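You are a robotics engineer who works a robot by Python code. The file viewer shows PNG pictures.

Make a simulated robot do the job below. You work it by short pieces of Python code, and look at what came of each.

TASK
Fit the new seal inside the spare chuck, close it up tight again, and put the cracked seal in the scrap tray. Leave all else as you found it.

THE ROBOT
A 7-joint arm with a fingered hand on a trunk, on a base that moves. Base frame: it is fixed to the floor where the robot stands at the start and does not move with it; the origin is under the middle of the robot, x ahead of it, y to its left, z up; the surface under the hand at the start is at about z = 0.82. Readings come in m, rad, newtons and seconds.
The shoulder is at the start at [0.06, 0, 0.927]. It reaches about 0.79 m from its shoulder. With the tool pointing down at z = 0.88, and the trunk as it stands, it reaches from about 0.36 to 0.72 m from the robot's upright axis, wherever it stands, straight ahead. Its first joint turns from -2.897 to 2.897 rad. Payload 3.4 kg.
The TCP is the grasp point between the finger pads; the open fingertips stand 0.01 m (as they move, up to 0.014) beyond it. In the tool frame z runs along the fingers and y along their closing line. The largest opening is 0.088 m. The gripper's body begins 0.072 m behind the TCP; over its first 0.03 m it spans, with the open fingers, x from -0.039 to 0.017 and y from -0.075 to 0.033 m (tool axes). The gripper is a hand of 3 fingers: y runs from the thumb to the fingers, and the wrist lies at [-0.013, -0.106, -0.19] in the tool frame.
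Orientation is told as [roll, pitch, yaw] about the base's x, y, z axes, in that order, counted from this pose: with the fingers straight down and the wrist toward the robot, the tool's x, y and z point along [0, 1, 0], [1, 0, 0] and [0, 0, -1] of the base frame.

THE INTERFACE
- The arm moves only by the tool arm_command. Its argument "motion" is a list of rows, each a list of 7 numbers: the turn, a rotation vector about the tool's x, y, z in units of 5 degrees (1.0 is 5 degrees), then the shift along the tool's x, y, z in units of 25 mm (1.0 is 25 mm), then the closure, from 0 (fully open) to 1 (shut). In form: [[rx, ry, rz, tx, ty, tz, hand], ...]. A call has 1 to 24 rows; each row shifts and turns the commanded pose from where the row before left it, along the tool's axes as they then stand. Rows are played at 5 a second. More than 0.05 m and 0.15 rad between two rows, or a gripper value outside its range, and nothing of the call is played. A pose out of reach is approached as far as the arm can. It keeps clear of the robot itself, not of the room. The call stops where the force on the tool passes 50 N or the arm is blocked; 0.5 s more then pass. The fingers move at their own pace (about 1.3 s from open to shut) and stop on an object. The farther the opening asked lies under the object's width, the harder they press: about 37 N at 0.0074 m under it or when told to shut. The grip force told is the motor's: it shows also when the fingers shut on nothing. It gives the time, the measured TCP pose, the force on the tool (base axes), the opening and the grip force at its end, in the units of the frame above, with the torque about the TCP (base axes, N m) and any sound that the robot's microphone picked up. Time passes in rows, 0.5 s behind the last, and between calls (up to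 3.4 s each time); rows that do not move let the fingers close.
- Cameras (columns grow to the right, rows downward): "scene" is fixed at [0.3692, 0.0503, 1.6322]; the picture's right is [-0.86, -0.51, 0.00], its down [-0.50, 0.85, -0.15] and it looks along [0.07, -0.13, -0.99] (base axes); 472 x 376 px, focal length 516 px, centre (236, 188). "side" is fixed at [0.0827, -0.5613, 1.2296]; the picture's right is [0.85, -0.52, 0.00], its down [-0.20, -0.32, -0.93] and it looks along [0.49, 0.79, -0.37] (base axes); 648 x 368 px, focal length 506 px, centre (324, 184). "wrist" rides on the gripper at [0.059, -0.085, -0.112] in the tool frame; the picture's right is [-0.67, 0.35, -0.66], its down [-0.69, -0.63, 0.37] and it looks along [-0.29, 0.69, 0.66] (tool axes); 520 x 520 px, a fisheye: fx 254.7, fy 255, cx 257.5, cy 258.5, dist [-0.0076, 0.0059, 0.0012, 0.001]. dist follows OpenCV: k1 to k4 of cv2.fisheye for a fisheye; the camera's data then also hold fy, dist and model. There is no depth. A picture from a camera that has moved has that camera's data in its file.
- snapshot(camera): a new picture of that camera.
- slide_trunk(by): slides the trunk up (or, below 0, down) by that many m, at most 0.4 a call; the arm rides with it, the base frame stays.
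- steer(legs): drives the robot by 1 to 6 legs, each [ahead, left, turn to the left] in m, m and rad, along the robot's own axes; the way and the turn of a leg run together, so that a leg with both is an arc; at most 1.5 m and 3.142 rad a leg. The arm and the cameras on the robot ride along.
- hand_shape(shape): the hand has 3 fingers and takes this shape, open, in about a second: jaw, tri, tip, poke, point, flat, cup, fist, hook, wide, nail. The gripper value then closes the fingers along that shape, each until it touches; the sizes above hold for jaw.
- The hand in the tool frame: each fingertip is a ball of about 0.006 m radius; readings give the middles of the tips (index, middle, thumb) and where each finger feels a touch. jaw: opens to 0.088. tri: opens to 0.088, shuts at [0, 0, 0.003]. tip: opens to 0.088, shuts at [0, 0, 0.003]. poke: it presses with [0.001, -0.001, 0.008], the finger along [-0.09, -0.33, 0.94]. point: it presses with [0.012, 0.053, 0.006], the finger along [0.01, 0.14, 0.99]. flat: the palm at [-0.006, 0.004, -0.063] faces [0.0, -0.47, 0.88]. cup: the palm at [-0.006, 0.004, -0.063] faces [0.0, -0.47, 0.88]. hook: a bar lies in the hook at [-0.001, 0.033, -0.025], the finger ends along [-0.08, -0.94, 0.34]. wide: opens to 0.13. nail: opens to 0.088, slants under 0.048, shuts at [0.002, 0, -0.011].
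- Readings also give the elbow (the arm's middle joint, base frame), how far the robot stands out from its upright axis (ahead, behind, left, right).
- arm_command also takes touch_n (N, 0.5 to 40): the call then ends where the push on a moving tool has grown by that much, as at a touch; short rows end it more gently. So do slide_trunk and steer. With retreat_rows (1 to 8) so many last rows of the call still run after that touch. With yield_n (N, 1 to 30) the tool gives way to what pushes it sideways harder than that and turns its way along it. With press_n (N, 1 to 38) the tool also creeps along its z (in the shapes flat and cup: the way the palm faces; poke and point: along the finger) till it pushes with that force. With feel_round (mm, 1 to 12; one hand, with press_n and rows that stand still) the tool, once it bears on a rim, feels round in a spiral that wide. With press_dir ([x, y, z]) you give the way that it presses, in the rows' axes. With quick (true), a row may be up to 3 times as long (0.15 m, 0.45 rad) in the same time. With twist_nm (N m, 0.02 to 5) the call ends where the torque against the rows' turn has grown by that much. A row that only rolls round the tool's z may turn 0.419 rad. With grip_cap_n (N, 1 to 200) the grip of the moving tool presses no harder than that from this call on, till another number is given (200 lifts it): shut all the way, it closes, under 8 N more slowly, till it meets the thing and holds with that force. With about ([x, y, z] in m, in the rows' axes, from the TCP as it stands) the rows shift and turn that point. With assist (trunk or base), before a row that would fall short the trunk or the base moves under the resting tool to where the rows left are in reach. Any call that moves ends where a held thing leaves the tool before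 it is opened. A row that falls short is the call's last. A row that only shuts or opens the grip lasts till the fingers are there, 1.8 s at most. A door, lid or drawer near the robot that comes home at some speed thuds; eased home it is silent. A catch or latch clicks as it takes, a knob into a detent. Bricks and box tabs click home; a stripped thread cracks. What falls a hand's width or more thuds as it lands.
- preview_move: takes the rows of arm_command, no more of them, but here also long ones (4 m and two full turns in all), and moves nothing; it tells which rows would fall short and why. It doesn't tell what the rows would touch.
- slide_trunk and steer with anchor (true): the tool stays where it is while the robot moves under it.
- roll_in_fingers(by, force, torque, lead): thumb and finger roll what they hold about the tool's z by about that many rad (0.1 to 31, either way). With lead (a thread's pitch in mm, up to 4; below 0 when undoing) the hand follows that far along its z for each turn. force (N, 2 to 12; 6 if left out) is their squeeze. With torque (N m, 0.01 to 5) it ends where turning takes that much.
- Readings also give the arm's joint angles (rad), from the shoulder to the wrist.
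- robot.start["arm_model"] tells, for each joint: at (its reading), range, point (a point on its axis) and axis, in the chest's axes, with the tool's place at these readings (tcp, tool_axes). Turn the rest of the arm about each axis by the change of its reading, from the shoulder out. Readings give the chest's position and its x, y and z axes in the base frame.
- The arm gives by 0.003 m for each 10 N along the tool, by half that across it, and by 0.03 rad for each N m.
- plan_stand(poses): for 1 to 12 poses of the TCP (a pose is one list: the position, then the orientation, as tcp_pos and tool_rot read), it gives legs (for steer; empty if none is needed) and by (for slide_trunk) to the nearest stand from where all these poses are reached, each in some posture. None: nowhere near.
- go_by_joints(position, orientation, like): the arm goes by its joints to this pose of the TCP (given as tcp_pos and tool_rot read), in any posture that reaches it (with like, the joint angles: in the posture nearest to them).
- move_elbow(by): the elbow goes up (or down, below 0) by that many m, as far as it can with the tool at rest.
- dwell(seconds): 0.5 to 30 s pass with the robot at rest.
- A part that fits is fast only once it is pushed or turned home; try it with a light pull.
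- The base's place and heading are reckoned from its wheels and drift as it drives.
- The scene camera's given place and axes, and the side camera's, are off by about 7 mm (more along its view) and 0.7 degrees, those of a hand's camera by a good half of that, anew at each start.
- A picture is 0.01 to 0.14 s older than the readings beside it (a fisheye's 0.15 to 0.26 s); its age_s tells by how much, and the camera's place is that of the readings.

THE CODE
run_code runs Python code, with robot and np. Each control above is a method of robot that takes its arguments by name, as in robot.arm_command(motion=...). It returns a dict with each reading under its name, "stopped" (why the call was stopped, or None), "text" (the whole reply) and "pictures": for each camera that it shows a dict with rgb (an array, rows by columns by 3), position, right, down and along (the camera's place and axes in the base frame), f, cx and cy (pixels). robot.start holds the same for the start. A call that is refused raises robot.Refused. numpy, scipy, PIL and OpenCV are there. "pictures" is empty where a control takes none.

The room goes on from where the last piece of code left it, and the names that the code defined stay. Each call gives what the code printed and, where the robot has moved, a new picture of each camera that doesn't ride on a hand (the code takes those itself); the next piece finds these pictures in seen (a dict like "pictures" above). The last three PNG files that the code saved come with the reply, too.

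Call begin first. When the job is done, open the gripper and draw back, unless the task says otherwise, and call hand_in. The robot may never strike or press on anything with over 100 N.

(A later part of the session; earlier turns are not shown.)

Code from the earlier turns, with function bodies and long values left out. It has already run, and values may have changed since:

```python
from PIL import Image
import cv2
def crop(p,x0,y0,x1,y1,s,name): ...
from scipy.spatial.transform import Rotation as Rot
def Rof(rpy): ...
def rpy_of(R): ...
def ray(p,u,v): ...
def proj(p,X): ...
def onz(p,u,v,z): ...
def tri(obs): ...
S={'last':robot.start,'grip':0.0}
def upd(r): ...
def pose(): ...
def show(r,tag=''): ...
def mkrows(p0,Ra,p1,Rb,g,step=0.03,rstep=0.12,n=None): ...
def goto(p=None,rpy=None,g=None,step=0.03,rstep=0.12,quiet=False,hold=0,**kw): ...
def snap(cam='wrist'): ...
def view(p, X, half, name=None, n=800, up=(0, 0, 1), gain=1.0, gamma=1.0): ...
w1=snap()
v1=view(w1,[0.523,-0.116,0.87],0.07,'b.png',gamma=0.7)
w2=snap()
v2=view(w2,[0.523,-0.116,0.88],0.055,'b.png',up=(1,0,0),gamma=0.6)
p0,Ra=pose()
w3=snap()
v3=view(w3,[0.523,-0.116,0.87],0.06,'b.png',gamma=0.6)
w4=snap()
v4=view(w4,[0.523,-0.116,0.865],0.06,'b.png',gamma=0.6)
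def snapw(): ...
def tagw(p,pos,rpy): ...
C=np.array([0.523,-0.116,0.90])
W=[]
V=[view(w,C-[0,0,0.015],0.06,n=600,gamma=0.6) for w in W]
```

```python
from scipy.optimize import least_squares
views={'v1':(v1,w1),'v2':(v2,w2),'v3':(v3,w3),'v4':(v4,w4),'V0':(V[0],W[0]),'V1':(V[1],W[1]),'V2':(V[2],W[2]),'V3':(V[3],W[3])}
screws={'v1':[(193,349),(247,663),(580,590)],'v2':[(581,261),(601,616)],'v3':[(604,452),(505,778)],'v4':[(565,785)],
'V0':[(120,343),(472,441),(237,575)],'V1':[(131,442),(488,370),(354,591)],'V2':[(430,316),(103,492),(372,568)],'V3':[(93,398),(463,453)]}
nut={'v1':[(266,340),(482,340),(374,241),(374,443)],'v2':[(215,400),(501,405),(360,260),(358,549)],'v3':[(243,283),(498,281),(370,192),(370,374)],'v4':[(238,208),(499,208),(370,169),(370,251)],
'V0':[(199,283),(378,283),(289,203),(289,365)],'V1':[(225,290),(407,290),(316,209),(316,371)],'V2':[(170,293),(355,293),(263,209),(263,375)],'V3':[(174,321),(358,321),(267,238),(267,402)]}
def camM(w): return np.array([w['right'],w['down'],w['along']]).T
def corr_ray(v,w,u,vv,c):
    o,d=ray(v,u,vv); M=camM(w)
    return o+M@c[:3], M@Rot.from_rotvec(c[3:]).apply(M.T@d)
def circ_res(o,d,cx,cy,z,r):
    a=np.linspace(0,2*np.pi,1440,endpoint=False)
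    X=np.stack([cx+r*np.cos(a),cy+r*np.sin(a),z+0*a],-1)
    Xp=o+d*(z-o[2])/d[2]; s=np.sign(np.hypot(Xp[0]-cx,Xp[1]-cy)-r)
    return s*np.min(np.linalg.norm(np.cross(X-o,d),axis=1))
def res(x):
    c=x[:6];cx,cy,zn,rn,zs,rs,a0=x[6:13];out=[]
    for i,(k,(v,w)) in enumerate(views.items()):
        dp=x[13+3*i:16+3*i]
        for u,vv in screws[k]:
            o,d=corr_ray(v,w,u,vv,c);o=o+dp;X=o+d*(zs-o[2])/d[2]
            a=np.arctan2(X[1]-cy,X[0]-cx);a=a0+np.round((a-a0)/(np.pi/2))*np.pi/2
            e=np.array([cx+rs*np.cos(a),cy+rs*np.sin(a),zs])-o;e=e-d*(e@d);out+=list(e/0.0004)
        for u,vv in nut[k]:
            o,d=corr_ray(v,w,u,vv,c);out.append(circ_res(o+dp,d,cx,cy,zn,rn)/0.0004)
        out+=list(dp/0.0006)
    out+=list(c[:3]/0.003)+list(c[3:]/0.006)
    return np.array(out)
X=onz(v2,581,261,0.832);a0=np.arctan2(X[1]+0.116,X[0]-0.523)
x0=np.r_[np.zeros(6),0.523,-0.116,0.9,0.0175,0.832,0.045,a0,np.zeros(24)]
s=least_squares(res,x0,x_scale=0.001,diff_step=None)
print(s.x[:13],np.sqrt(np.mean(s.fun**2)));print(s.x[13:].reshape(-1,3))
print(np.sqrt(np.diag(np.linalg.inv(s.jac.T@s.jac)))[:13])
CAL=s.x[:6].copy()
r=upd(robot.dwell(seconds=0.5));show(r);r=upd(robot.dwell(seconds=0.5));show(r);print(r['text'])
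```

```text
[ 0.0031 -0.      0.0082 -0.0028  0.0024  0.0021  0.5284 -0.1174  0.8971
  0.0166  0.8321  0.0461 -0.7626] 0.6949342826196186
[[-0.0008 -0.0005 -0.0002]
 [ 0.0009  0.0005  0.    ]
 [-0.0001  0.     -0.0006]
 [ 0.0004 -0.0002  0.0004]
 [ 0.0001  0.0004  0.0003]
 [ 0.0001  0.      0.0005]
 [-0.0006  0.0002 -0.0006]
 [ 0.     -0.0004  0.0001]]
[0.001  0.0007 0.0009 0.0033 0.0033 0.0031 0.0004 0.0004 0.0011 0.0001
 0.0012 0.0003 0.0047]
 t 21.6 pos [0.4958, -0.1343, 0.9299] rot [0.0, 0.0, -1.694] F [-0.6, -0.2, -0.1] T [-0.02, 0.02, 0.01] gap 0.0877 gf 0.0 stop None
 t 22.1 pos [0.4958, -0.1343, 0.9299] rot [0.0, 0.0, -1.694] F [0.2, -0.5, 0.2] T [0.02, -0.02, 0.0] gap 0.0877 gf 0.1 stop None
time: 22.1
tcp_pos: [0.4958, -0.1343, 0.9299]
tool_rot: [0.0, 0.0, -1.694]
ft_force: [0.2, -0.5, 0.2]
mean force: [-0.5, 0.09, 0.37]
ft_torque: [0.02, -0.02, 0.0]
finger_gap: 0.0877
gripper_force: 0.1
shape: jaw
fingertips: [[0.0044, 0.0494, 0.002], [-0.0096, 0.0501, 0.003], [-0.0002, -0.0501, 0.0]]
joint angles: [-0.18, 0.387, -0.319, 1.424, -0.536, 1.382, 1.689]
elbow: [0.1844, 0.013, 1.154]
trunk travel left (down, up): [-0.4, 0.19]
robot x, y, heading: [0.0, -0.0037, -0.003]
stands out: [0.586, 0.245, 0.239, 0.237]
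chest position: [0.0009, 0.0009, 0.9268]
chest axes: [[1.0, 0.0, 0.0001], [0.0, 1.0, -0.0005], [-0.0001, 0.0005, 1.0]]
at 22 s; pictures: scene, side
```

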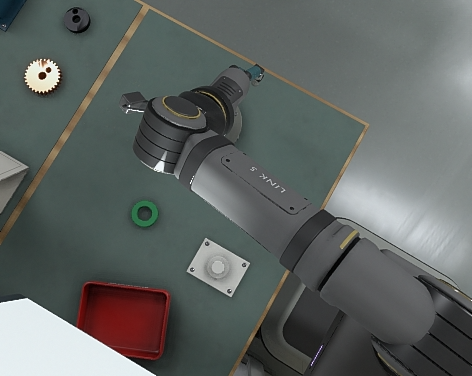

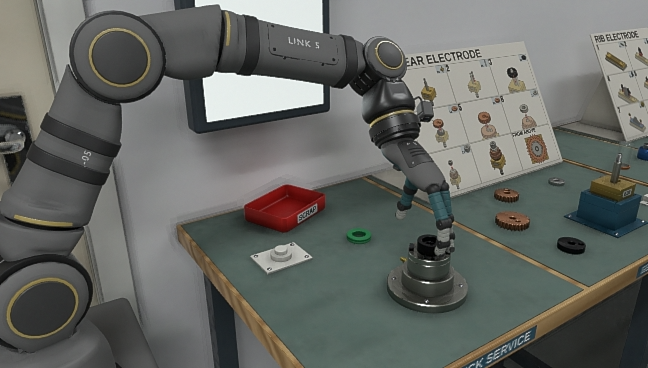

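```python
def calw(w,dp=np.zeros(3)):
    w=dict(w);M=camM(w);M2=M@Rot.from_rotvec(CAL[3:]).as_matrix()
    w['position']=w['position']+M@CAL[:3]+dp;w['right'],w['down'],w['along']=M2.T
    return w
def snapc(): return calw(snapw())
dps=s.x[13:].reshape(-1,3)
CX,CY=s.x[6],s.x[7]
def fitzr(obs):
    def f(x):
        out=[]
        for k,pts in obs.items():
            v,w=views[k];i=list(views).index(k)
            for u,vv in pts:
                o,d=corr_ray(v,w,u,vv,CAL);out.append(circ_res(o+dps[i],d,CX,CY,x[0],x[1])*1000)
        return out
    q=least_squares(f,[0.87,0.025],x_scale=0.001);return q.x,np.round(q.fun,2)
print('nut inner',fitzr({'v2':[(263,400),(454,403),(360,307)],'v3':[(285,275),(456,275),(370,226),(370,336)],'v4':[(286,207),(451,203),(368,184),(368,224)]}))
print('cover top',fitzr({'v2':[(590,415),(375,632),(380,208)],'v3':[(575,372),(375,525)],'v4':[(162,335),(579,325),(370,414)]}))
print('cover seam',fitzr({'v4':[(370,477),(180,415),(568,410)],'v3':[(375,558)]}))
print('cover bottom',fitzr({'v4':[(370,609),(190,520),(556,515)],'v3':[(375,634)],'v1':[(375,586)]}))
print('body top',fitzr({'v4':[(370,650),(140,520),(606,510)],'v3':[(375,675),(596,500)],'v2':[(620,440)]}))
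print('nut bottom',fitzr({'v4':[(247,310),(494,310),(370,370)],'v3':[(370,450),(254,370),(488,370)]}))
def circ(cx,cy,z,r,n=120):
    a=np.linspace(0,2*np.pi,n);return np.stack([cx+r*np.cos(a),cy+r*np.sin(a),z+0*a],-1)
def draw(v,curves,col=(255,0,0),im=None):
    im=v['rgb'].copy() if im is None else im
    for c in curves:
        for q in proj(v,c):
            if np.all(np.isfinite(q)) and np.all(np.abs(q)<5000): cv2.circle(im,(int(round(q[0])),int(round(q[1]))),1,col,-1)
    return im
vv4=view(calw(w4,dps[3]),[CX,CY,0.88],0.04,gamma=0.45,n=900)
Image.fromarray(vv4['rgb']).save('a.png')
```

```text
nut inner (array([0.8972, 0.0109]), array([-0.15,  0.51,  0.09,  0.41,  0.46, -0.6 , -0.17, -0.23, -0.13,
       -0.54, -0.86]))
cover top (array([0.8817, 0.0283]), array([-0.41, -0.24, -0.23,  0.4 ,  0.54, -0.04,  0.27, -0.47]))
cover seam (array([0.8743, 0.029 ]), array([-0.05, -0.44,  0.35,  0.1 ]))
cover bottom (array([0.8533, 0.0286]), array([-0.19, -0.11, -0.12,  0.24,  0.15]))
body top (array([0.8534, 0.0353]), array([-0.05,  0.05,  0.13,  0.07, -0.09, -0.14]))
nut bottom (array([0.8819, 0.017 ]), array([ 0.25,  0.19,  0.15,  0.09, -0.12, -0.45]))
at 22 s; pictures: a.png
```

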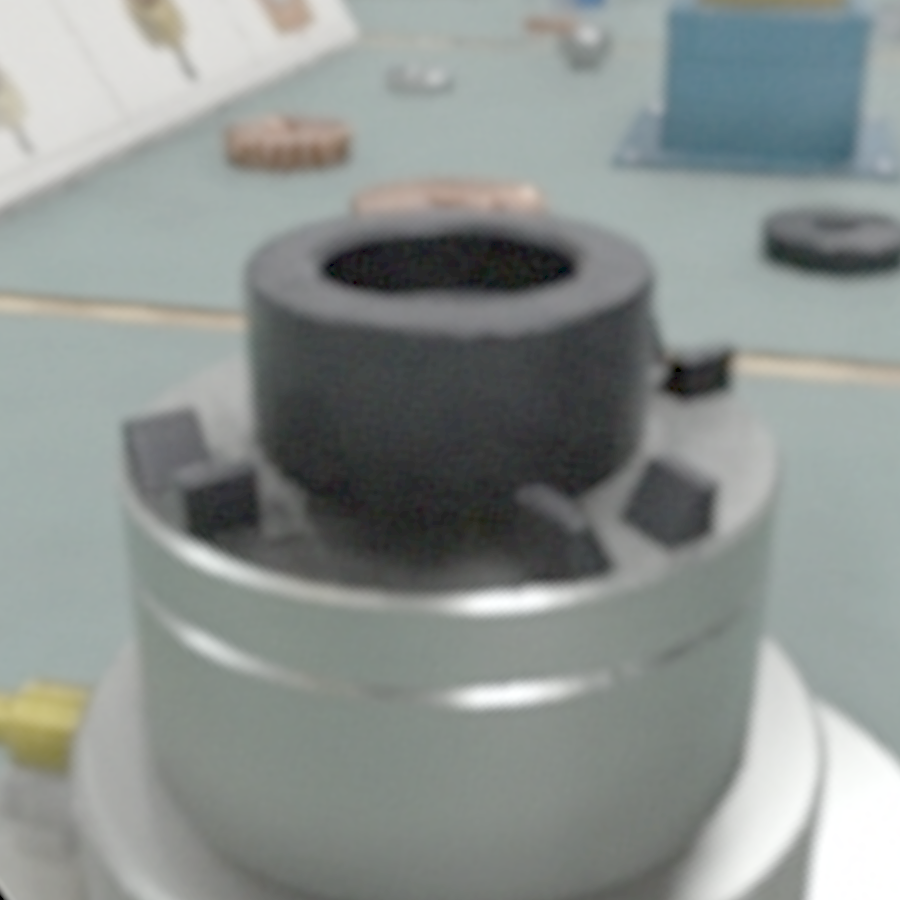

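```python
S['cmd']=None
def cmdpose():
    return S['cmd'] if S.get('cmd') is not None else pose()
def goto(p=None,rpy=None,g=None,step=0.03,rstep=0.12,quiet=False,hold=0,n=None,**kw):
    p0,Ra=cmdpose()
    if g is None: g=S['grip']
    S['grip']=g
    p1=p0 if p is None else np.array(p,float)
    Rb=Ra if rpy is None else (Rof(rpy) if np.ndim(rpy)==1 else rpy)
    rows=mkrows(p0,Ra,p1,Rb,g,step,rstep,n)+[[0,0,0,0,0,0,float(g)]]*hold
    for i in range(0,len(rows),24):
        r=upd(robot.arm_command(motion=rows[i:i+24],**kw))
        if r['stopped']: break
    S['cmd']=(p1,Rb)
    if r['stopped'] or 'press_n' in kw or 'yield_n' in kw: S['cmd']=None
    if not quiet: show(r,'err %s'%np.round((np.array(r['tcp_pos'])-p1)*1000,1))
    return r
goto([0.50,-0.10,0.96],[0,0,-0.8])
goto([0.55,0.02,0.93],[0,0,0])
goto([0.55,0.03,0.865],[0,0,0],hold=3)
ws1=snapc()
goto([0.53,0.03,0.90],[0,0,0])
goto([0.545,0.0,0.89],[0,-0.5,0],hold=3)
ws2=snapc()
goto([0.43,0.035,0.90],[0,0,0])
goto([0.43,0.035,0.875],[0,0,0],hold=3)
wp1=snapc()
vs1=view(ws1,[0.533,0.056,0.83],0.04,n=600,gamma=0.7);vs2=view(ws2,[0.533,0.056,0.83],0.04,n=600,gamma=0.7);vp1=view(wp1,[0.392,0.068,0.835],0.06,n=600,gamma=1.0)
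vs3=view(wp1,[0.533,0.056,0.83],0.04,n=600,gamma=0.7)
Image.fromarray(np.vstack([np.hstack([vs1['rgb'],vs2['rgb']]),np.hstack([vs3['rgb'],vp1['rgb']])])).save('a.png')
```

```text
err [ 0.4 -0.1  1.8] t 24.3 pos [0.5004, -0.1001, 0.9618] rot [0.002, 0.0, -0.801] F [0.2, -0.3, -0.6] T [0.01, 0.0, 0.01] gap 0.0877 gf 0.0 stop None
err [ 0.  -0.2  1.7] t 26.3 pos [0.55, 0.0198, 0.9317] rot [0.005, -0.002, -0.002] F [-0.1, -0.8, 0.1] T [0.0, 0.01, -0.01] gap 0.0877 gf 0.1 stop None
err [-0.2  0.7  0.6] t 27.6 pos [0.5498, 0.0307, 0.8656] rot [0.002, 0.005, -0.004] F [-0.4, 0.0, -0.9] T [0.0, -0.02, -0.01] gap 0.0877 gf 0.2 stop None
err [-1.2  2.   0.5] t 28.6 pos [0.5288, 0.032, 0.9005] rot [0.002, 0.003, -0.003] F [0.0, -0.2, -0.4] T [-0.02, 0.04, 0.02] gap 0.0877 gf 0.0 stop None
err [0.3 0.5 2.4] t 30.4 pos [0.5453, 0.0005, 0.8924] rot [-0.001, -0.5, 0.0] F [0.0, -0.3, 0.5] T [0.0, 0.02, -0.01] gap 0.0877 gf 0.0 stop None
err [0.9 0.8 1.7] t 32.7 pos [0.4309, 0.0358, 0.9017] rot [0.005, 0.003, -0.004] F [-0.4, -0.1, -0.7] T [0.03, 0.01, -0.02] gap 0.0877 gf 0.1 stop None
err [-0.1  0.9  0. ] t 33.7 pos [0.4299, 0.0359, 0.875] rot [0.005, 0.003, -0.004] F [0.1, -0.1, 0.2] T [-0.02, -0.04, -0.03] gap 0.0877 gf 0.1 stop None
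at 34 s; pictures: scene, side, a.png
```

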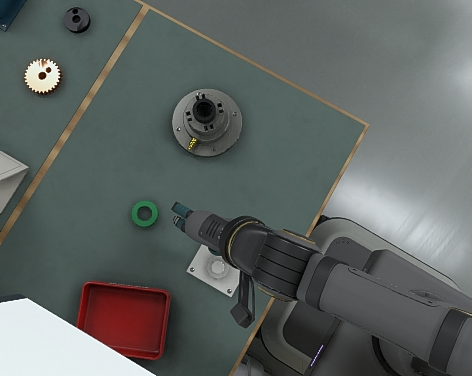

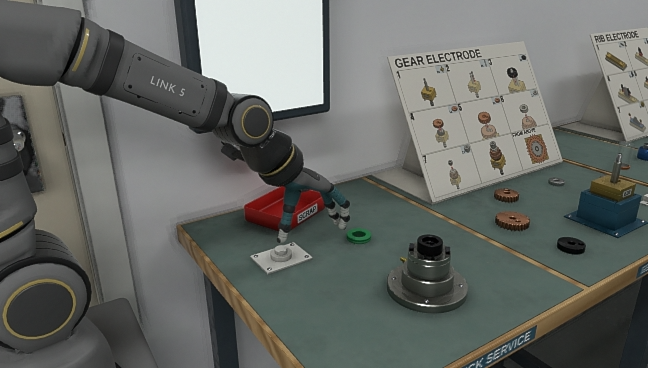

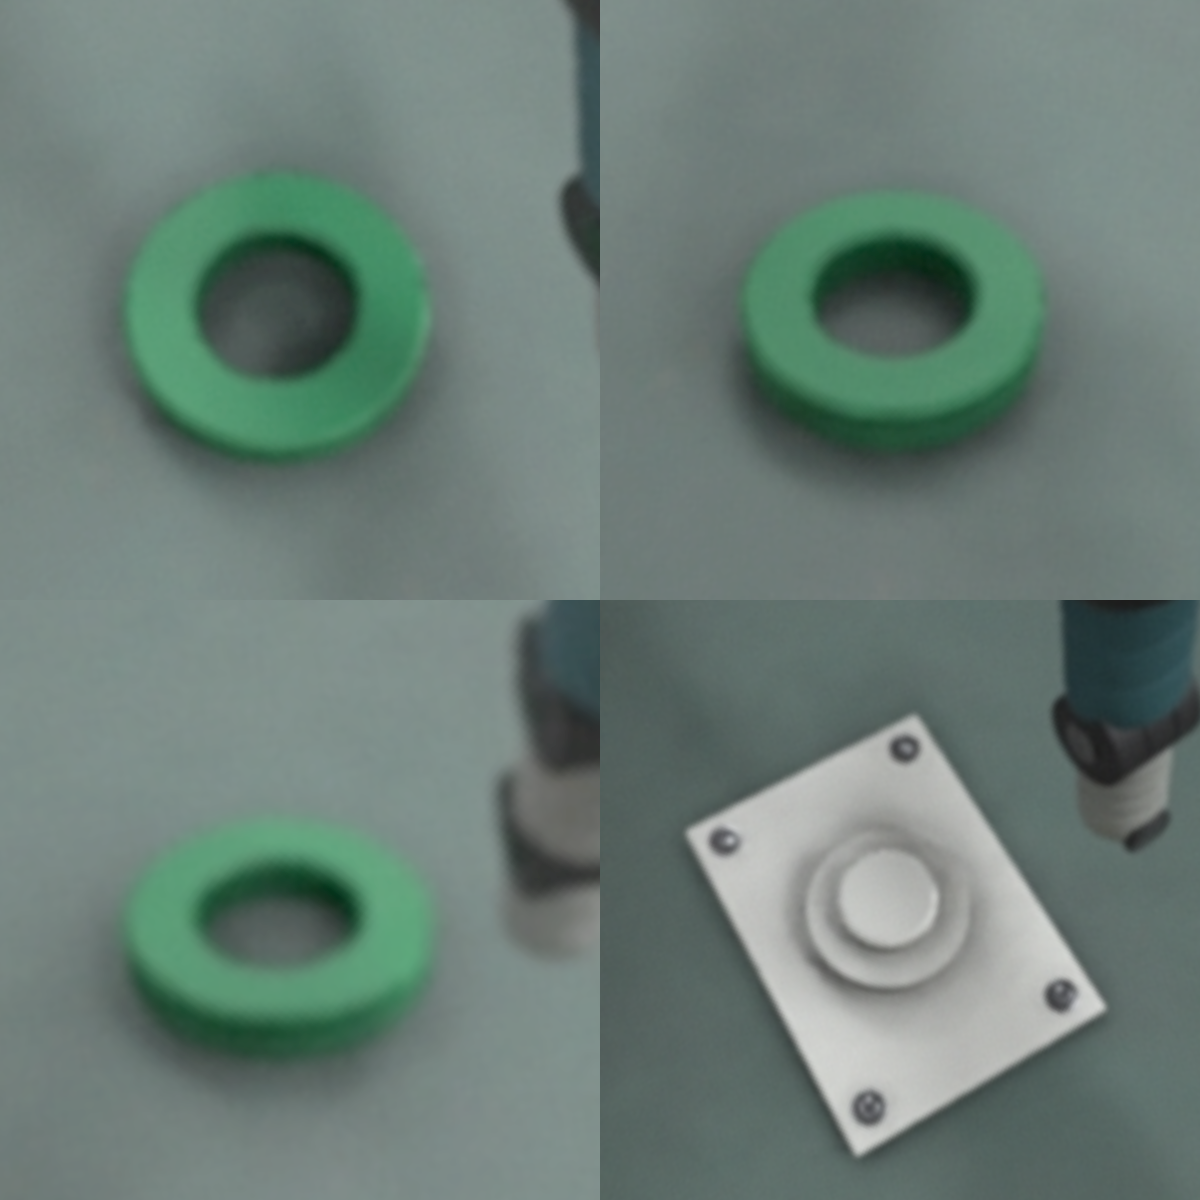

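```python
def fitcirc(obs,x0,fix={}):
    idx=[i for i in range(4) if i not in fix]
    def full(y):
        x=np.array(x0,float);x[idx]=y
        for i,val in fix.items():x[i]=val
        return x
    def f(y):
        x=full(y);return [circ_res(*ray(v,u,vv),*x)*1000 for v,pts in obs for u,vv in pts]
    q=least_squares(f,np.array(x0,float)[idx],x_scale=0.001);return full(q.x),np.round(q.fun,2)
print('seal outer',fitcirc([(vs1,[(125,311),(430,311),(278,171),(278,453)]),(vs2,[(143,305),(446,305),(295,191),(295,417)]),(vs3,[(126,320),(435,320),(280,217),(280,423)])],[0.533,0.056,0.83,0.02]))
print('seal inner',fitcirc([(vs1,[(195,307),(360,307),(278,231),(278,381)]),(vs2,[(212,295),(378,295),(295,231),(295,357)]),(vs3,[(196,314),(363,314),(280,258),(280,370)])],[0.533,0.056,0.83,0.011]))
goto([0.43,0.0,0.90],[0,0,0])
goto([0.42,0.03,0.885],[0,0,-1.2],hold=3)
wp2=snapc()
goto([0.46,0.06,0.91],[0,0,-1.2])
goto([0.43,-0.01,0.89],[0,-0.4,-1.2],hold=3)
wp3=snapc()
vp2=view(wp2,[0.392,0.068,0.835],0.06,n=600);vp3=view(wp3,[0.392,0.068,0.835],0.06,n=600)
Image.fromarray(np.hstack([vp2['rgb'],vp3['rgb']])).save('a.png')
```

```text
seal outer (array([0.536 , 0.0577, 0.8261, 0.021 ]), array([ 0.07, -0.3 , -0.54,  0.95, -1.11,  0.71,  1.06, -1.14,  0.34,
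       -0.39, -0.24,  0.83]))
seal inner (array([0.536 , 0.0578, 0.8266, 0.0114]), array([ 0.04, -0.28, -0.95,  0.67, -0.98,  1.05,  1.52, -1.03,  0.4 ,
       -0.53, -0.53,  0.86]))
err [1.4 1.  0.5] t 34.6 pos [0.4314, 0.001, 0.9005] rot [0.006, 0.003, -0.004] F [0.9, 0.1, -0.4] T [-0.01, 0.0, 0.01] gap 0.0877 gf 0.0 stop None
err [1.6 1.6 2.3] t 37.3 pos [0.4216, 0.0316, 0.8873] rot [-0.001, 0.006, -1.201] F [-0.1, 0.3, -0.4] T [-0.01, 0.0, -0.01] gap 0.0877 gf 0.0 stop None
err [0.4 0.9 1. ] t 38.3 pos [0.4604, 0.0609, 0.911] rot [-0.002, 0.006, -1.201] F [-0.2, -0.3, 0.0] T [-0.01, -0.02, -0.02] gap 0.0877 gf 0.2 stop None
err [1.5 1.9 1.6] t 39.8 pos [0.4315, -0.0081, 0.8916] rot [0.0, -0.395, -1.203] F [-0.7, 0.1, -0.1] T [0.02, -0.05, 0.0] gap 0.0877 gf 0.0 stop None
at 40 s; pictures: scene, side, a.png
```

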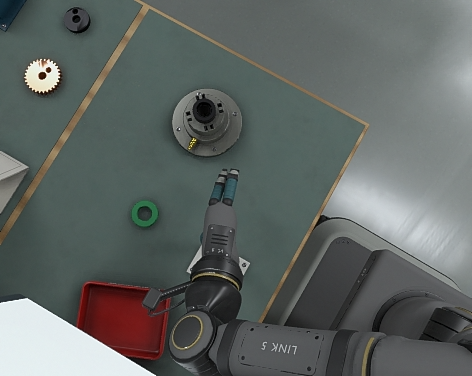

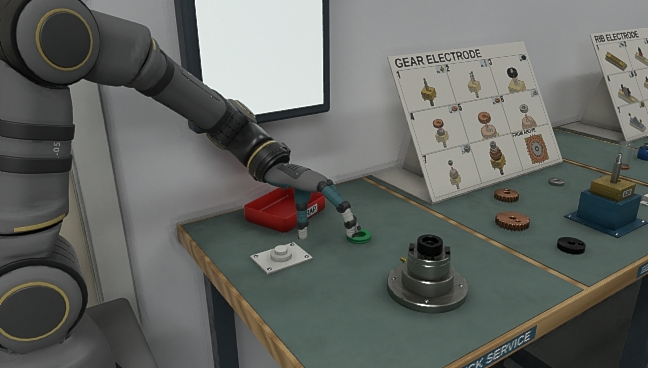

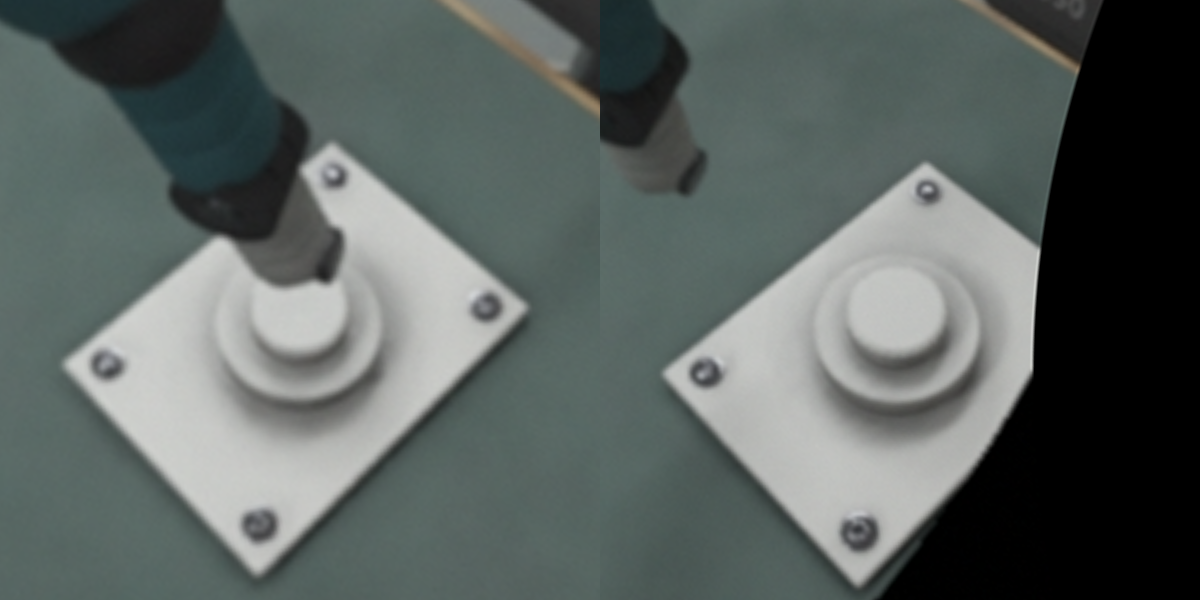

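```python
print('peg top',fitcirc([(vp1,[(238,298),(338,298),(288,249),(288,347)]),(vp2,[(251,313),(347,313),(299,356)]),(vp3,[(247,312),(346,312),(297,266),(297,358)])],[0.392,0.068,0.84,0.01]))
print('step top',fitcirc([(vp1,[(206,308),(370,308),(288,387),(288,229)]),(vp2,[(216,322),(382,322),(299,400)]),(vp3,[(214,327),(380,327),(297,405),(297,254)])],[0.392,0.068,0.83,0.016]))
print('plate corners',tri([(vp1,86,231),(vp2,528,308)]),tri([(vp1,316,113),(vp2,257,578),(vp3,258,588)]),tri([(vp1,506,408),(vp2,62,363),(vp3,62,373)]))
def blend(r,k=0.35):
    if S.get('cmd') is None: return
    p,R=S['cmd'];pm,Rm=np.array(r['tcp_pos']),Rof(r['tool_rot'])
    S['cmd']=(p+k*(pm-p),R@Rot.from_rotvec(k*Rot.from_matrix(R.T@Rm).as_rotvec()).as_matrix())
def free(p=None,rpy=None,g=None,k=0.35,**kw):
    kw.setdefault('hold',2)
    r=goto(p,rpy,g,**kw);blend(r,k);return r
S['cmd']=(S['cmd'][0]+[0.0008,0.001,0.0012],S['cmd'][1])
free([0.45,-0.02,0.92],[0,0,-1.0])
free([0.45,-0.03,0.90],[0,0,0])
r=upd(robot.hand_shape(shape='tip'));S['grip']=0;print(r['text'])
r=free(g=1.0,grip_cap_n=5);print(r['text'])
free([0.45,-0.03,0.845],[0,0,0])
r=goto([0.45,-0.03,0.815],step=0.001,touch_n=2.5);print(r['text'])
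```

```text
peg top (array([0.3938, 0.0695, 0.835 , 0.01  ]), array([ 0.29, -0.16,  0.03,  0.57, -0.52, -0.29, -0.28,  0.28, -0.54,
        0.35,  0.35]))
step top (array([0.3939, 0.0696, 0.8289, 0.0171]), array([ 0.2 , -0.24,  0.3 , -0.22, -0.11,  0.06, -0.54,  0.35, -0.35,
        0.39,  0.17]))
plate corners (array([0.3937, 0.1022, 0.8973]), [0.0069, 0.0069]) (array([0.4295, 0.0855, 0.847 ]), [0.0373, 0.0185, 0.0187]) (array([ 0.4049, -0.0099,  0.7091]), [0.0507, 0.0234, 0.0277])
err [0.1 0.4 0.3] t 41.2 pos [0.4501, -0.0196, 0.9203] rot [-0.003, 0.006, -1.002] F [0.1, -0.4, -0.8] T [0.02, -0.01, -0.01] gap 0.0877 gf 0.0 stop None
err [-0.1 -0.6  1.1] t 43.8 pos [0.4499, -0.0306, 0.9011] rot [0.003, -0.002, -0.001] F [-0.5, -0.9, -0.2] T [0.01, -0.01, -0.02] gap 0.0877 gf 0.0 stop None
time: 44.7
tcp_pos: [0.45, -0.0309, 0.901]
tool_rot: [0.003, -0.002, -0.001]
ft_force: [0.7, 0.1, -0.2]
ft_torque: [0.03, 0.01, -0.03]
finger_gap: 0.0861
gripper_force: 0.2
shape: tip
fingertips: [[-0.0002, 0.047, 0.0023], [-0.007, -0.0021, -0.0349], [-0.0002, -0.0501, 0.0]]
joint angles: [-0.024, -0.164, -0.168, 2.164, 0.134, 0.504, -0.244]
elbow: [0.0487, -0.0055, 1.1898]
trunk travel left (down, up): [-0.4, 0.19]
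robot x, y, heading: [0.0, -0.0037, -0.003]
stands out: [0.506, 0.245, 0.239, 0.237]
chest position: [0.0005, 0.0008, 0.9268]
chest axes: [[1.0, 0.0, 0.0005], [0.0, 1.0, -0.0005], [-0.0005, 0.0005, 1.0]]
err [-0.7 -1.3  0.4] t 51.6 pos [0.4493, -0.0315, 0.9008] rot [0.003, -0.002, -0.001] F [-0.3, -0.7, 0.2] T [0.03, 0.06, 0.0] gap 0.0506 gf 0.1 stop None
time: 51.6
tcp_pos: [0.4493, -0.0315, 0.9008]
tool_rot: [0.003, -0.002, -0.001]
ft_force: [-0.3, -0.7, 0.2]
mean force: [-0.06, -0.02, -0.16]
ft_torque: [0.03, 0.06, 0.0]
finger_gap: 0.0506
gripper_force: 0.1
shape: tip
fingertips: [[0.0003, 0.0395, 0.0039], [-0.0071, -0.003, -0.0405], [-0.0008, -0.0122, 0.0016]]
joint angles: [-0.024, -0.169, -0.168, 2.169, 0.134, 0.503, -0.244]
elbow: [0.0473, -0.0067, 1.1868]
joints allow a turn about the tool's z of: [0.0, -2.793]
trunk travel left (down, up): [-0.4, 0.19]
robot x, y, heading: [0.0, -0.0037, -0.003]
stands out: [0.496, 0.245, 0.239, 0.237]
chest position: [0.0005, 0.0008, 0.9268]
chest axes: [[1.0, 0.0, 0.0005], [0.0, 1.0, -0.0005], [-0.0005, 0.0005, 1.0]]
err [ 0.1 -0.9 -0.7] t 53.1 pos [0.4501, -0.0309, 0.8443] rot [0.003, -0.002, -0.001] F [-0.2, 0.4, 0.1] T [0.01, -0.02, 0.01] gap 0.029 gf 0.0 stop None
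err [-0.5 -0.2 15.9] t 57.2 pos [0.4495, -0.0302, 0.8309] rot [0.003, 0.0, -0.001] F [-0.7, -0.4, 1.3] T [0.02, 0.0, 0.0] gap 0.0 gf 4.8 stop stopped in row 18: the force on the tool changed by as much as was asked; the commanded pose now lies on the row's line, as far along as the tool got
time: 57.2
tcp_pos: [0.4495, -0.0302, 0.8309]
tool_rot: [0.003, 0.0, -0.001]
ft_force: [-0.7, -0.4, 1.3]
ft_torque: [0.02, 0.0, 0.0]
finger_gap: 0.0
gripper_force: 4.8
shape: tip
fingertips: [[0.0035, 0.0022, 0.003], [-0.0073, -0.0022, -0.0483], [-0.0006, -0.0063, 0.0018]]
joint angles: [-0.07, -0.04, -0.222, 2.29, 0.337, 0.265, -0.449]
elbow: [0.0837, -0.0069, 1.1886]
joints allow a turn about the tool's z of: [0.0, 0.0]
trunk travel left (down, up): [-0.4, 0.19]
robot x, y, heading: [0.0, -0.0037, -0.003]
stands out: [0.485, 0.245, 0.239, 0.237]
chest position: [0.0005, 0.0009, 0.9268]
chest axes: [[1.0, 0.0, 0.0006], [0.0, 1.0, -0.0005], [-0.0006, 0.0005, 1.0]]
stopped in row 18: the force on the tool changed by as much as was asked; the commanded pose now lies on the row's line, as far along as the tool got
at 57 s; pictures: scene, side
```

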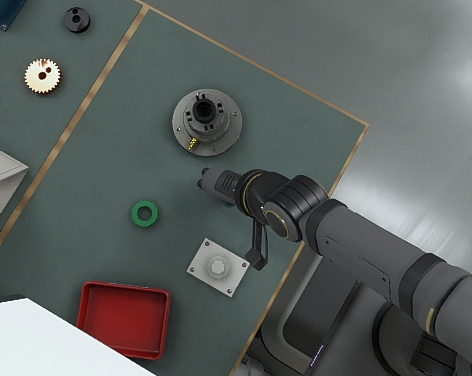

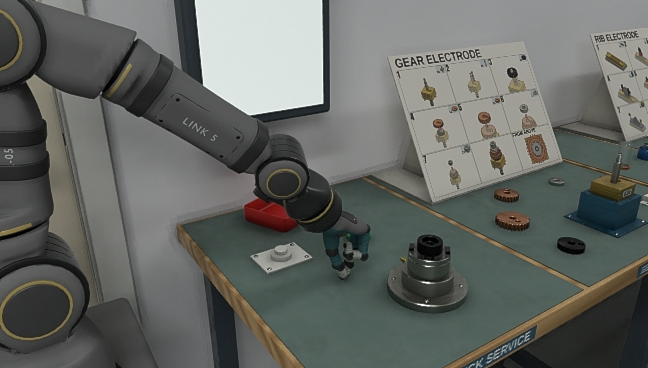

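```python
r=upd(robot.dwell(seconds=1));print(r['tcp_pos'],r['mean force'])
for i in range(3):
    r=upd(robot.arm_command(motion=[[0,0,0,0,0,0.0007/0.025,1]]+[[0,0,0,0,0,0,1]]*4));print(r['tcp_pos'],r['mean force'],r['fingertips'])
    if r['mean force'][2]>4:break
print(r['text'])
S['cmd']=None
free([0.45,-0.03,0.87],[0,0,0])
free([0.48,-0.06,0.94],[0,0,-0.3])
```

```text
[0.4495, -0.0302, 0.831] [-0.04, 0.5, 0.89]
[0.4495, -0.0302, 0.831] [-0.08, -0.02, 0.78] [[0.0035, 0.0022, 0.003], [-0.0073, -0.0022, -0.0483], [-0.0006, -0.0063, 0.0018]]
[0.4492, -0.0299, 0.8308] [0.37, 0.04, 2.56] [[0.0017, 0.0023, 0.0028], [-0.0073, -0.0022, -0.0483], [-0.0004, -0.0045, 0.0022]]
[0.4493, -0.0302, 0.8308] [-0.61, 0.66, 5.54] [[0.0017, 0.0023, 0.0028], [-0.0073, -0.0022, -0.0483], [-0.0004, -0.0045, 0.0022]]
time: 61.5
tcp_pos: [0.4493, -0.0302, 0.8308]
tool_rot: [0.003, -0.002, -0.001]
ft_force: [0.0, 0.6, 5.2]
mean force: [-0.61, 0.66, 5.54]
ft_torque: [0.02, 0.05, 0.0]
finger_gap: 0.0
gripper_force: 5.1
shape: tip
fingertips: [[0.0017, 0.0023, 0.0028], [-0.0073, -0.0022, -0.0483], [-0.0004, -0.0045, 0.0022]]
joint angles: [-0.07, -0.038, -0.223, 2.29, 0.342, 0.264, -0.456]
elbow: [0.0834, -0.0069, 1.188]
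joints allow a turn about the tool's z of: [0.0, 0.0]
trunk travel left (down, up): [-0.4, 0.19]
robot x, y, heading: [0.0, -0.0037, -0.003]
stands out: [0.485, 0.245, 0.239, 0.237]
chest position: [0.0002, 0.001, 0.9269]
chest axes: [[1.0, 0.0, 0.0009], [0.0, 1.0, -0.0006], [-0.0009, 0.0006, 1.0]]
err [ 1.3 -0.3 -4.4] t 62.5 pos [0.4513, -0.0303, 0.8656] rot [0.0, 0.006, -0.001] F [-0.7, -0.9, -0.4] T [0.0, 0.01, 0.01] gap 0.0 gf 5.6 stop None
err [-0.8  1.2 -0.1] t 63.7 pos [0.4792, -0.0588, 0.9399] rot [-0.003, 0.001, -0.302] F [0.1, 0.2, 0.0] T [0.01, 0.06, 0.0] gap 0.0 gf 5.4 stop None
at 64 s; pictures: scene, side
```

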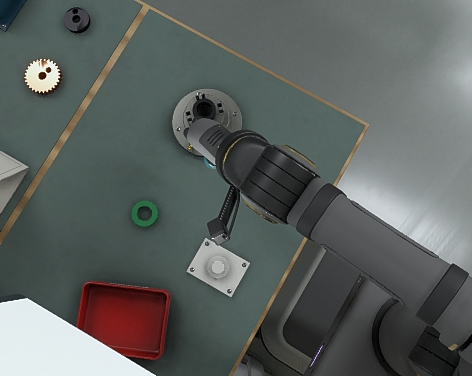

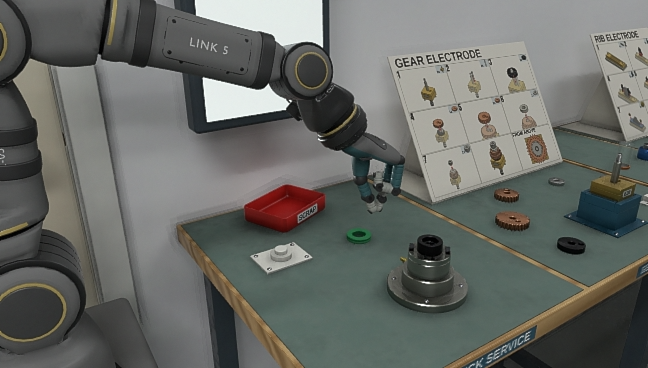

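```python
free([CX+0.001,CY+0.0135,0.93],[0,0,0],k=0.5)
free([CX+0.001,CY+0.0135,0.916],[0,0,0],k=0.5)
wt=snapc()
r=goto([CX+0.001,CY+0.0135,0.90],step=0.0007,touch_n=2.5)
r=upd(robot.dwell(seconds=1));print(r['tcp_pos'],r['mean force'],r['fingertips'])
wt2=snapc()
vt=view(wt2,[CX,CY,0.897],0.04,gamma=0.6)
tips=np.array(r['fingertips'])@wt2['R'].T+wt2['tcp']
Image.fromarray(draw(vt,[circ(CX,CY,0.897,0.0168),tips])).save('a.png')
```

```text
err [ 0.9 -0.7 -1. ] t 64.9 pos [0.5303, -0.1046, 0.929] rot [-0.003, -0.003, 0.003] F [0.4, -0.1, 0.0] T [-0.02, 0.03, 0.01] gap 0.0 gf 5.1 stop None
err [ 0.4  0.8 -0.2] t 65.7 pos [0.5298, -0.1031, 0.9158] rot [-0.001, 0.005, 0.003] F [-0.1, -0.4, -0.8] T [0.0, 0.0, -0.01] gap 0.0 gf 5.4 stop None
err [-0.4 -0.1  8.2] t 69.0 pos [0.529, -0.104, 0.9082] rot [0.0, 0.008, 0.001] F [-0.9, 0.0, 0.8] T [-0.05, -0.02, -0.03] gap 0.0 gf 4.5 stop stopped in row 14: the force on the tool changed by as much as was asked; the commanded pose now lies on the row's line, as far along as the tool got
[0.5287, -0.1037, 0.9083] [0.15, 0.21, 0.53] [[0.0017, 0.0023, 0.0028], [-0.0073, -0.0022, -0.0483], [0.0001, -0.0059, 0.0019]]
at 70 s; pictures: scene, side, a.png
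```

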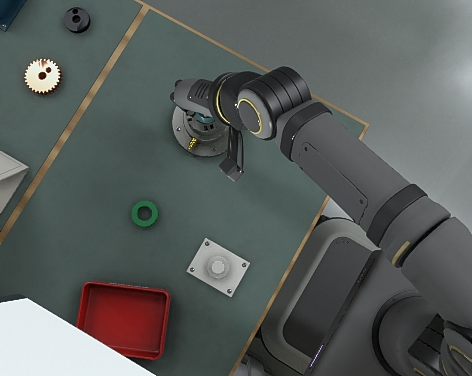

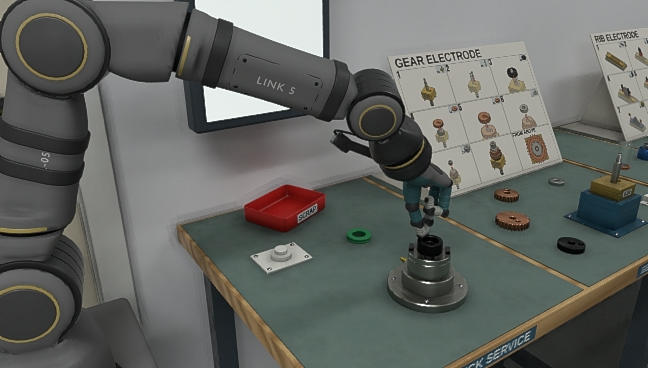

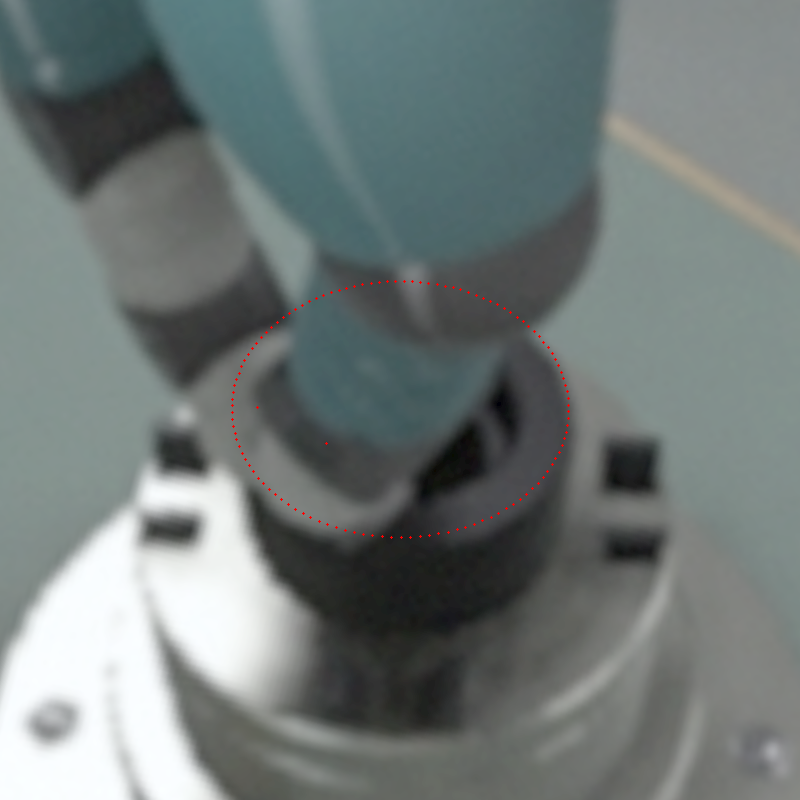

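```python
S['cmd']=(np.array([0.529,-0.104,0.908]),Rof([0,0.004,0.001]))
free([0.529,-0.104,0.925],[0,0,0],k=0.5)
r=free([CX,CY,0.925],[0,0,0],g=0.4,grip_cap_n=200,hold=6,k=0.4);print(r['fingertips'])
r=free([CX,CY,0.912],[0,0,0],k=0.4);print(r['fingertips'])
wa=snapc()
r=goto([CX,CY,0.897],[0,0,0],step=0.002,touch_n=4,hold=2);print(r['text'])
wb=snapc()
def tipsw(w): return w['tips']@w['R'].T+w['tcp']
ims=[]
for w in (wa,wb):
    v=view(w,[CX,CY,0.893],0.05,gamma=0.6,n=700);ims.append(draw(v,[circ(CX,CY,0.897,0.0168),tipsw(w)]))
Image.fromarray(np.hstack(ims)).save('a.png')
crop(snap('side'),380,190,480,300,8,'b.png')
```

```text
err [-0.4  0.3  0.4] t 70.7 pos [0.5286, -0.1037, 0.9254] rot [0.002, -0.001, -0.005] F [0.7, 0.1, -0.4] T [0.0, -0.02, -0.02] gap 0.0 gf 4.5 stop None
err [-0.4 -0.8  0.7] t 72.2 pos [0.528, -0.1182, 0.9257] rot [0.002, -0.001, -0.003] F [0.5, 0.6, -0.5] T [-0.01, 0.01, -0.01] gap 0.0539 gf 0.1 stop None
[[-0.0004, 0.0326, 0.0041], [-0.0067, -0.0026, -0.0386], [0.0001, -0.033, 0.0037]]
err [ 1.  -0.5 -0.9] t 73.1 pos [0.5294, -0.1179, 0.9111] rot [0.002, -0.001, -0.003] F [-0.8, 0.5, -0.5] T [0.03, 0.02, 0.02] gap 0.0539 gf 0.1 stop None
[[-0.0004, 0.0326, 0.0041], [-0.0067, -0.0026, -0.0386], [0.0001, -0.033, 0.0037]]
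err [0.5 1.7 0. ] t 75.2 pos [0.5289, -0.1157, 0.897] rot [0.001, 0.0, 0.004] F [0.1, 0.5, 0.1] T [0.03, -0.03, 0.03] gap 0.0539 gf 0.0 stop None
time: 75.2
tcp_pos: [0.5289, -0.1157, 0.897]
tool_rot: [0.001, 0.0, 0.004]
ft_force: [0.1, 0.5, 0.1]
mean force: [-0.45, -0.36, -0.15]
ft_torque: [0.03, -0.03, 0.03]
finger_gap: 0.0539
gripper_force: 0.0
shape: tip
fingertips: [[-0.0004, 0.0326, 0.0041], [-0.0067, -0.0026, -0.0386], [0.0001, -0.033, 0.0037]]
joint angles: [0.216, 0.204, -0.145, 1.763, 0.431, 0.604, -0.639]
elbow: [0.1464, -0.0223, 1.1761]
joints allow a turn about the tool's z of: [2.443, -1.745]
trunk travel left (down, up): [-0.4, 0.19]
robot x, y, heading: [0.0, -0.0037, -0.003]
stands out: [0.575, 0.245, 0.239, 0.237]
chest position: [0.0007, 0.0007, 0.9268]
chest axes: [[1.0, 0.0, 0.0003], [0.0, 1.0, -0.0003], [-0.0003, 0.0003, 1.0]]
at 75 s; pictures: scene, side, a.png, b.png
```

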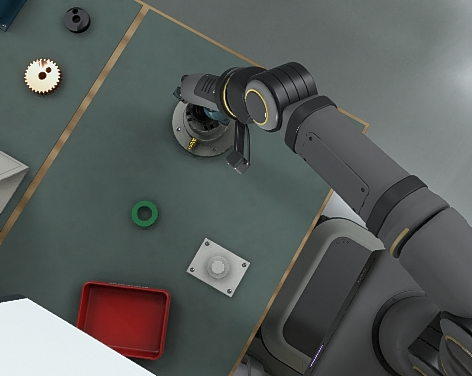

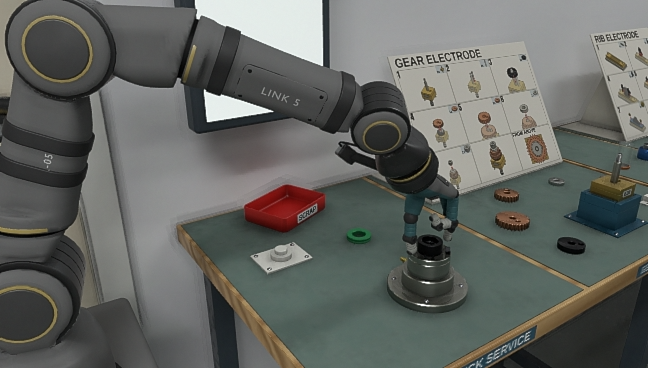

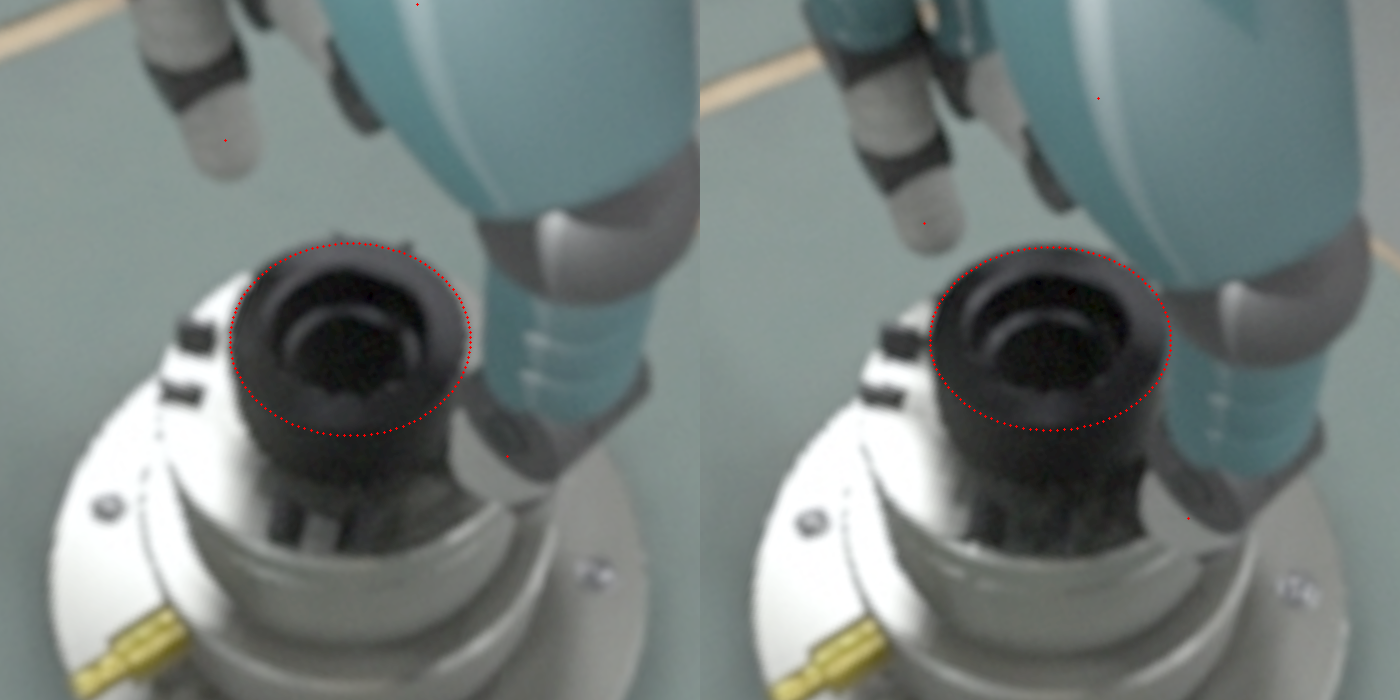

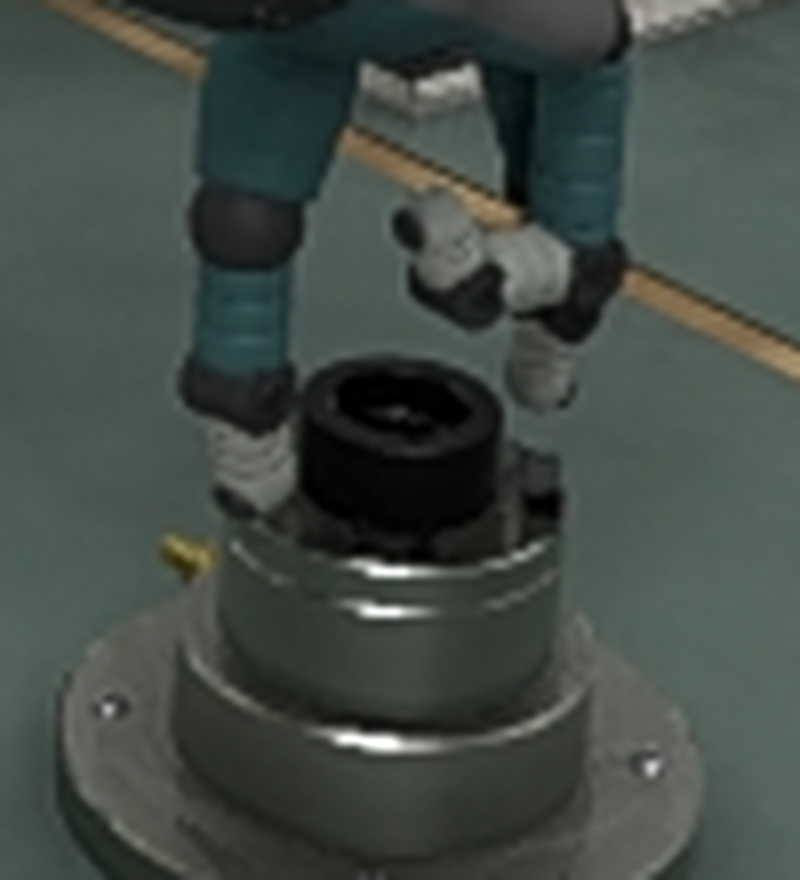

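```python
r=goto(g=0.58,hold=3);print(r['fingertips'],r['mean force'])
r=goto(g=1.0,hold=4,grip_cap_n=15);print(r['text'])
crop(snap('side'),380,190,480,300,8,'b.png')
```

```text
err [0.4 1.7 0. ] t 76.9 pos [0.5288, -0.1157, 0.897] rot [0.001, 0.0, 0.004] F [0.1, 0.5, 0.5] T [-0.02, 0.01, 0.0] gap 0.0367 gf 0.2 stop None
[[0.0003, 0.0261, 0.0022], [-0.0067, -0.0026, -0.0386], [-0.0002, -0.0264, 0.0031]] [-0.08, -0.12, 0.04]
err [ 0.3  1.2 -0.3] t 78.7 pos [0.5287, -0.1162, 0.8967] rot [0.001, 0.0, 0.002] F [-1.4, -0.5, 0.2] T [0.0, -0.03, -0.02] gap 0.0287 gf 14.5 stop None
time: 78.7
tcp_pos: [0.5287, -0.1162, 0.8967]
tool_rot: [0.001, 0.0, 0.002]
ft_force: [-1.4, -0.5, 0.2]
mean force: [-0.56, -0.69, 0.02]
ft_torque: [0.0, -0.03, -0.02]
finger_gap: 0.0287
gripper_force: 14.5
shape: tip
fingertips: [[0.0013, 0.0205, 0.0029], [-0.0067, -0.0031, -0.0479], [0.0002, -0.0211, 0.0028]]
touch: [[0.0015, 0.0169, 0.0029], -, [0.001, -0.0182, 0.0031]]
joint angles: [0.216, 0.204, -0.145, 1.765, 0.431, 0.602, -0.637]
elbow: [0.1464, -0.0223, 1.1761]
joints allow a turn about the tool's z of: [2.443, -1.745]
trunk travel left (down, up): [-0.4, 0.19]
robot x, y, heading: [0.0, -0.0037, -0.003]
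stands out: [0.569, 0.245, 0.239, 0.237]
chest position: [0.0007, 0.0006, 0.9268]
chest axes: [[1.0, 0.0, 0.0003], [0.0, 1.0, -0.0002], [-0.0003, 0.0002, 1.0]]
at 79 s; pictures: scene, side, b.png
```

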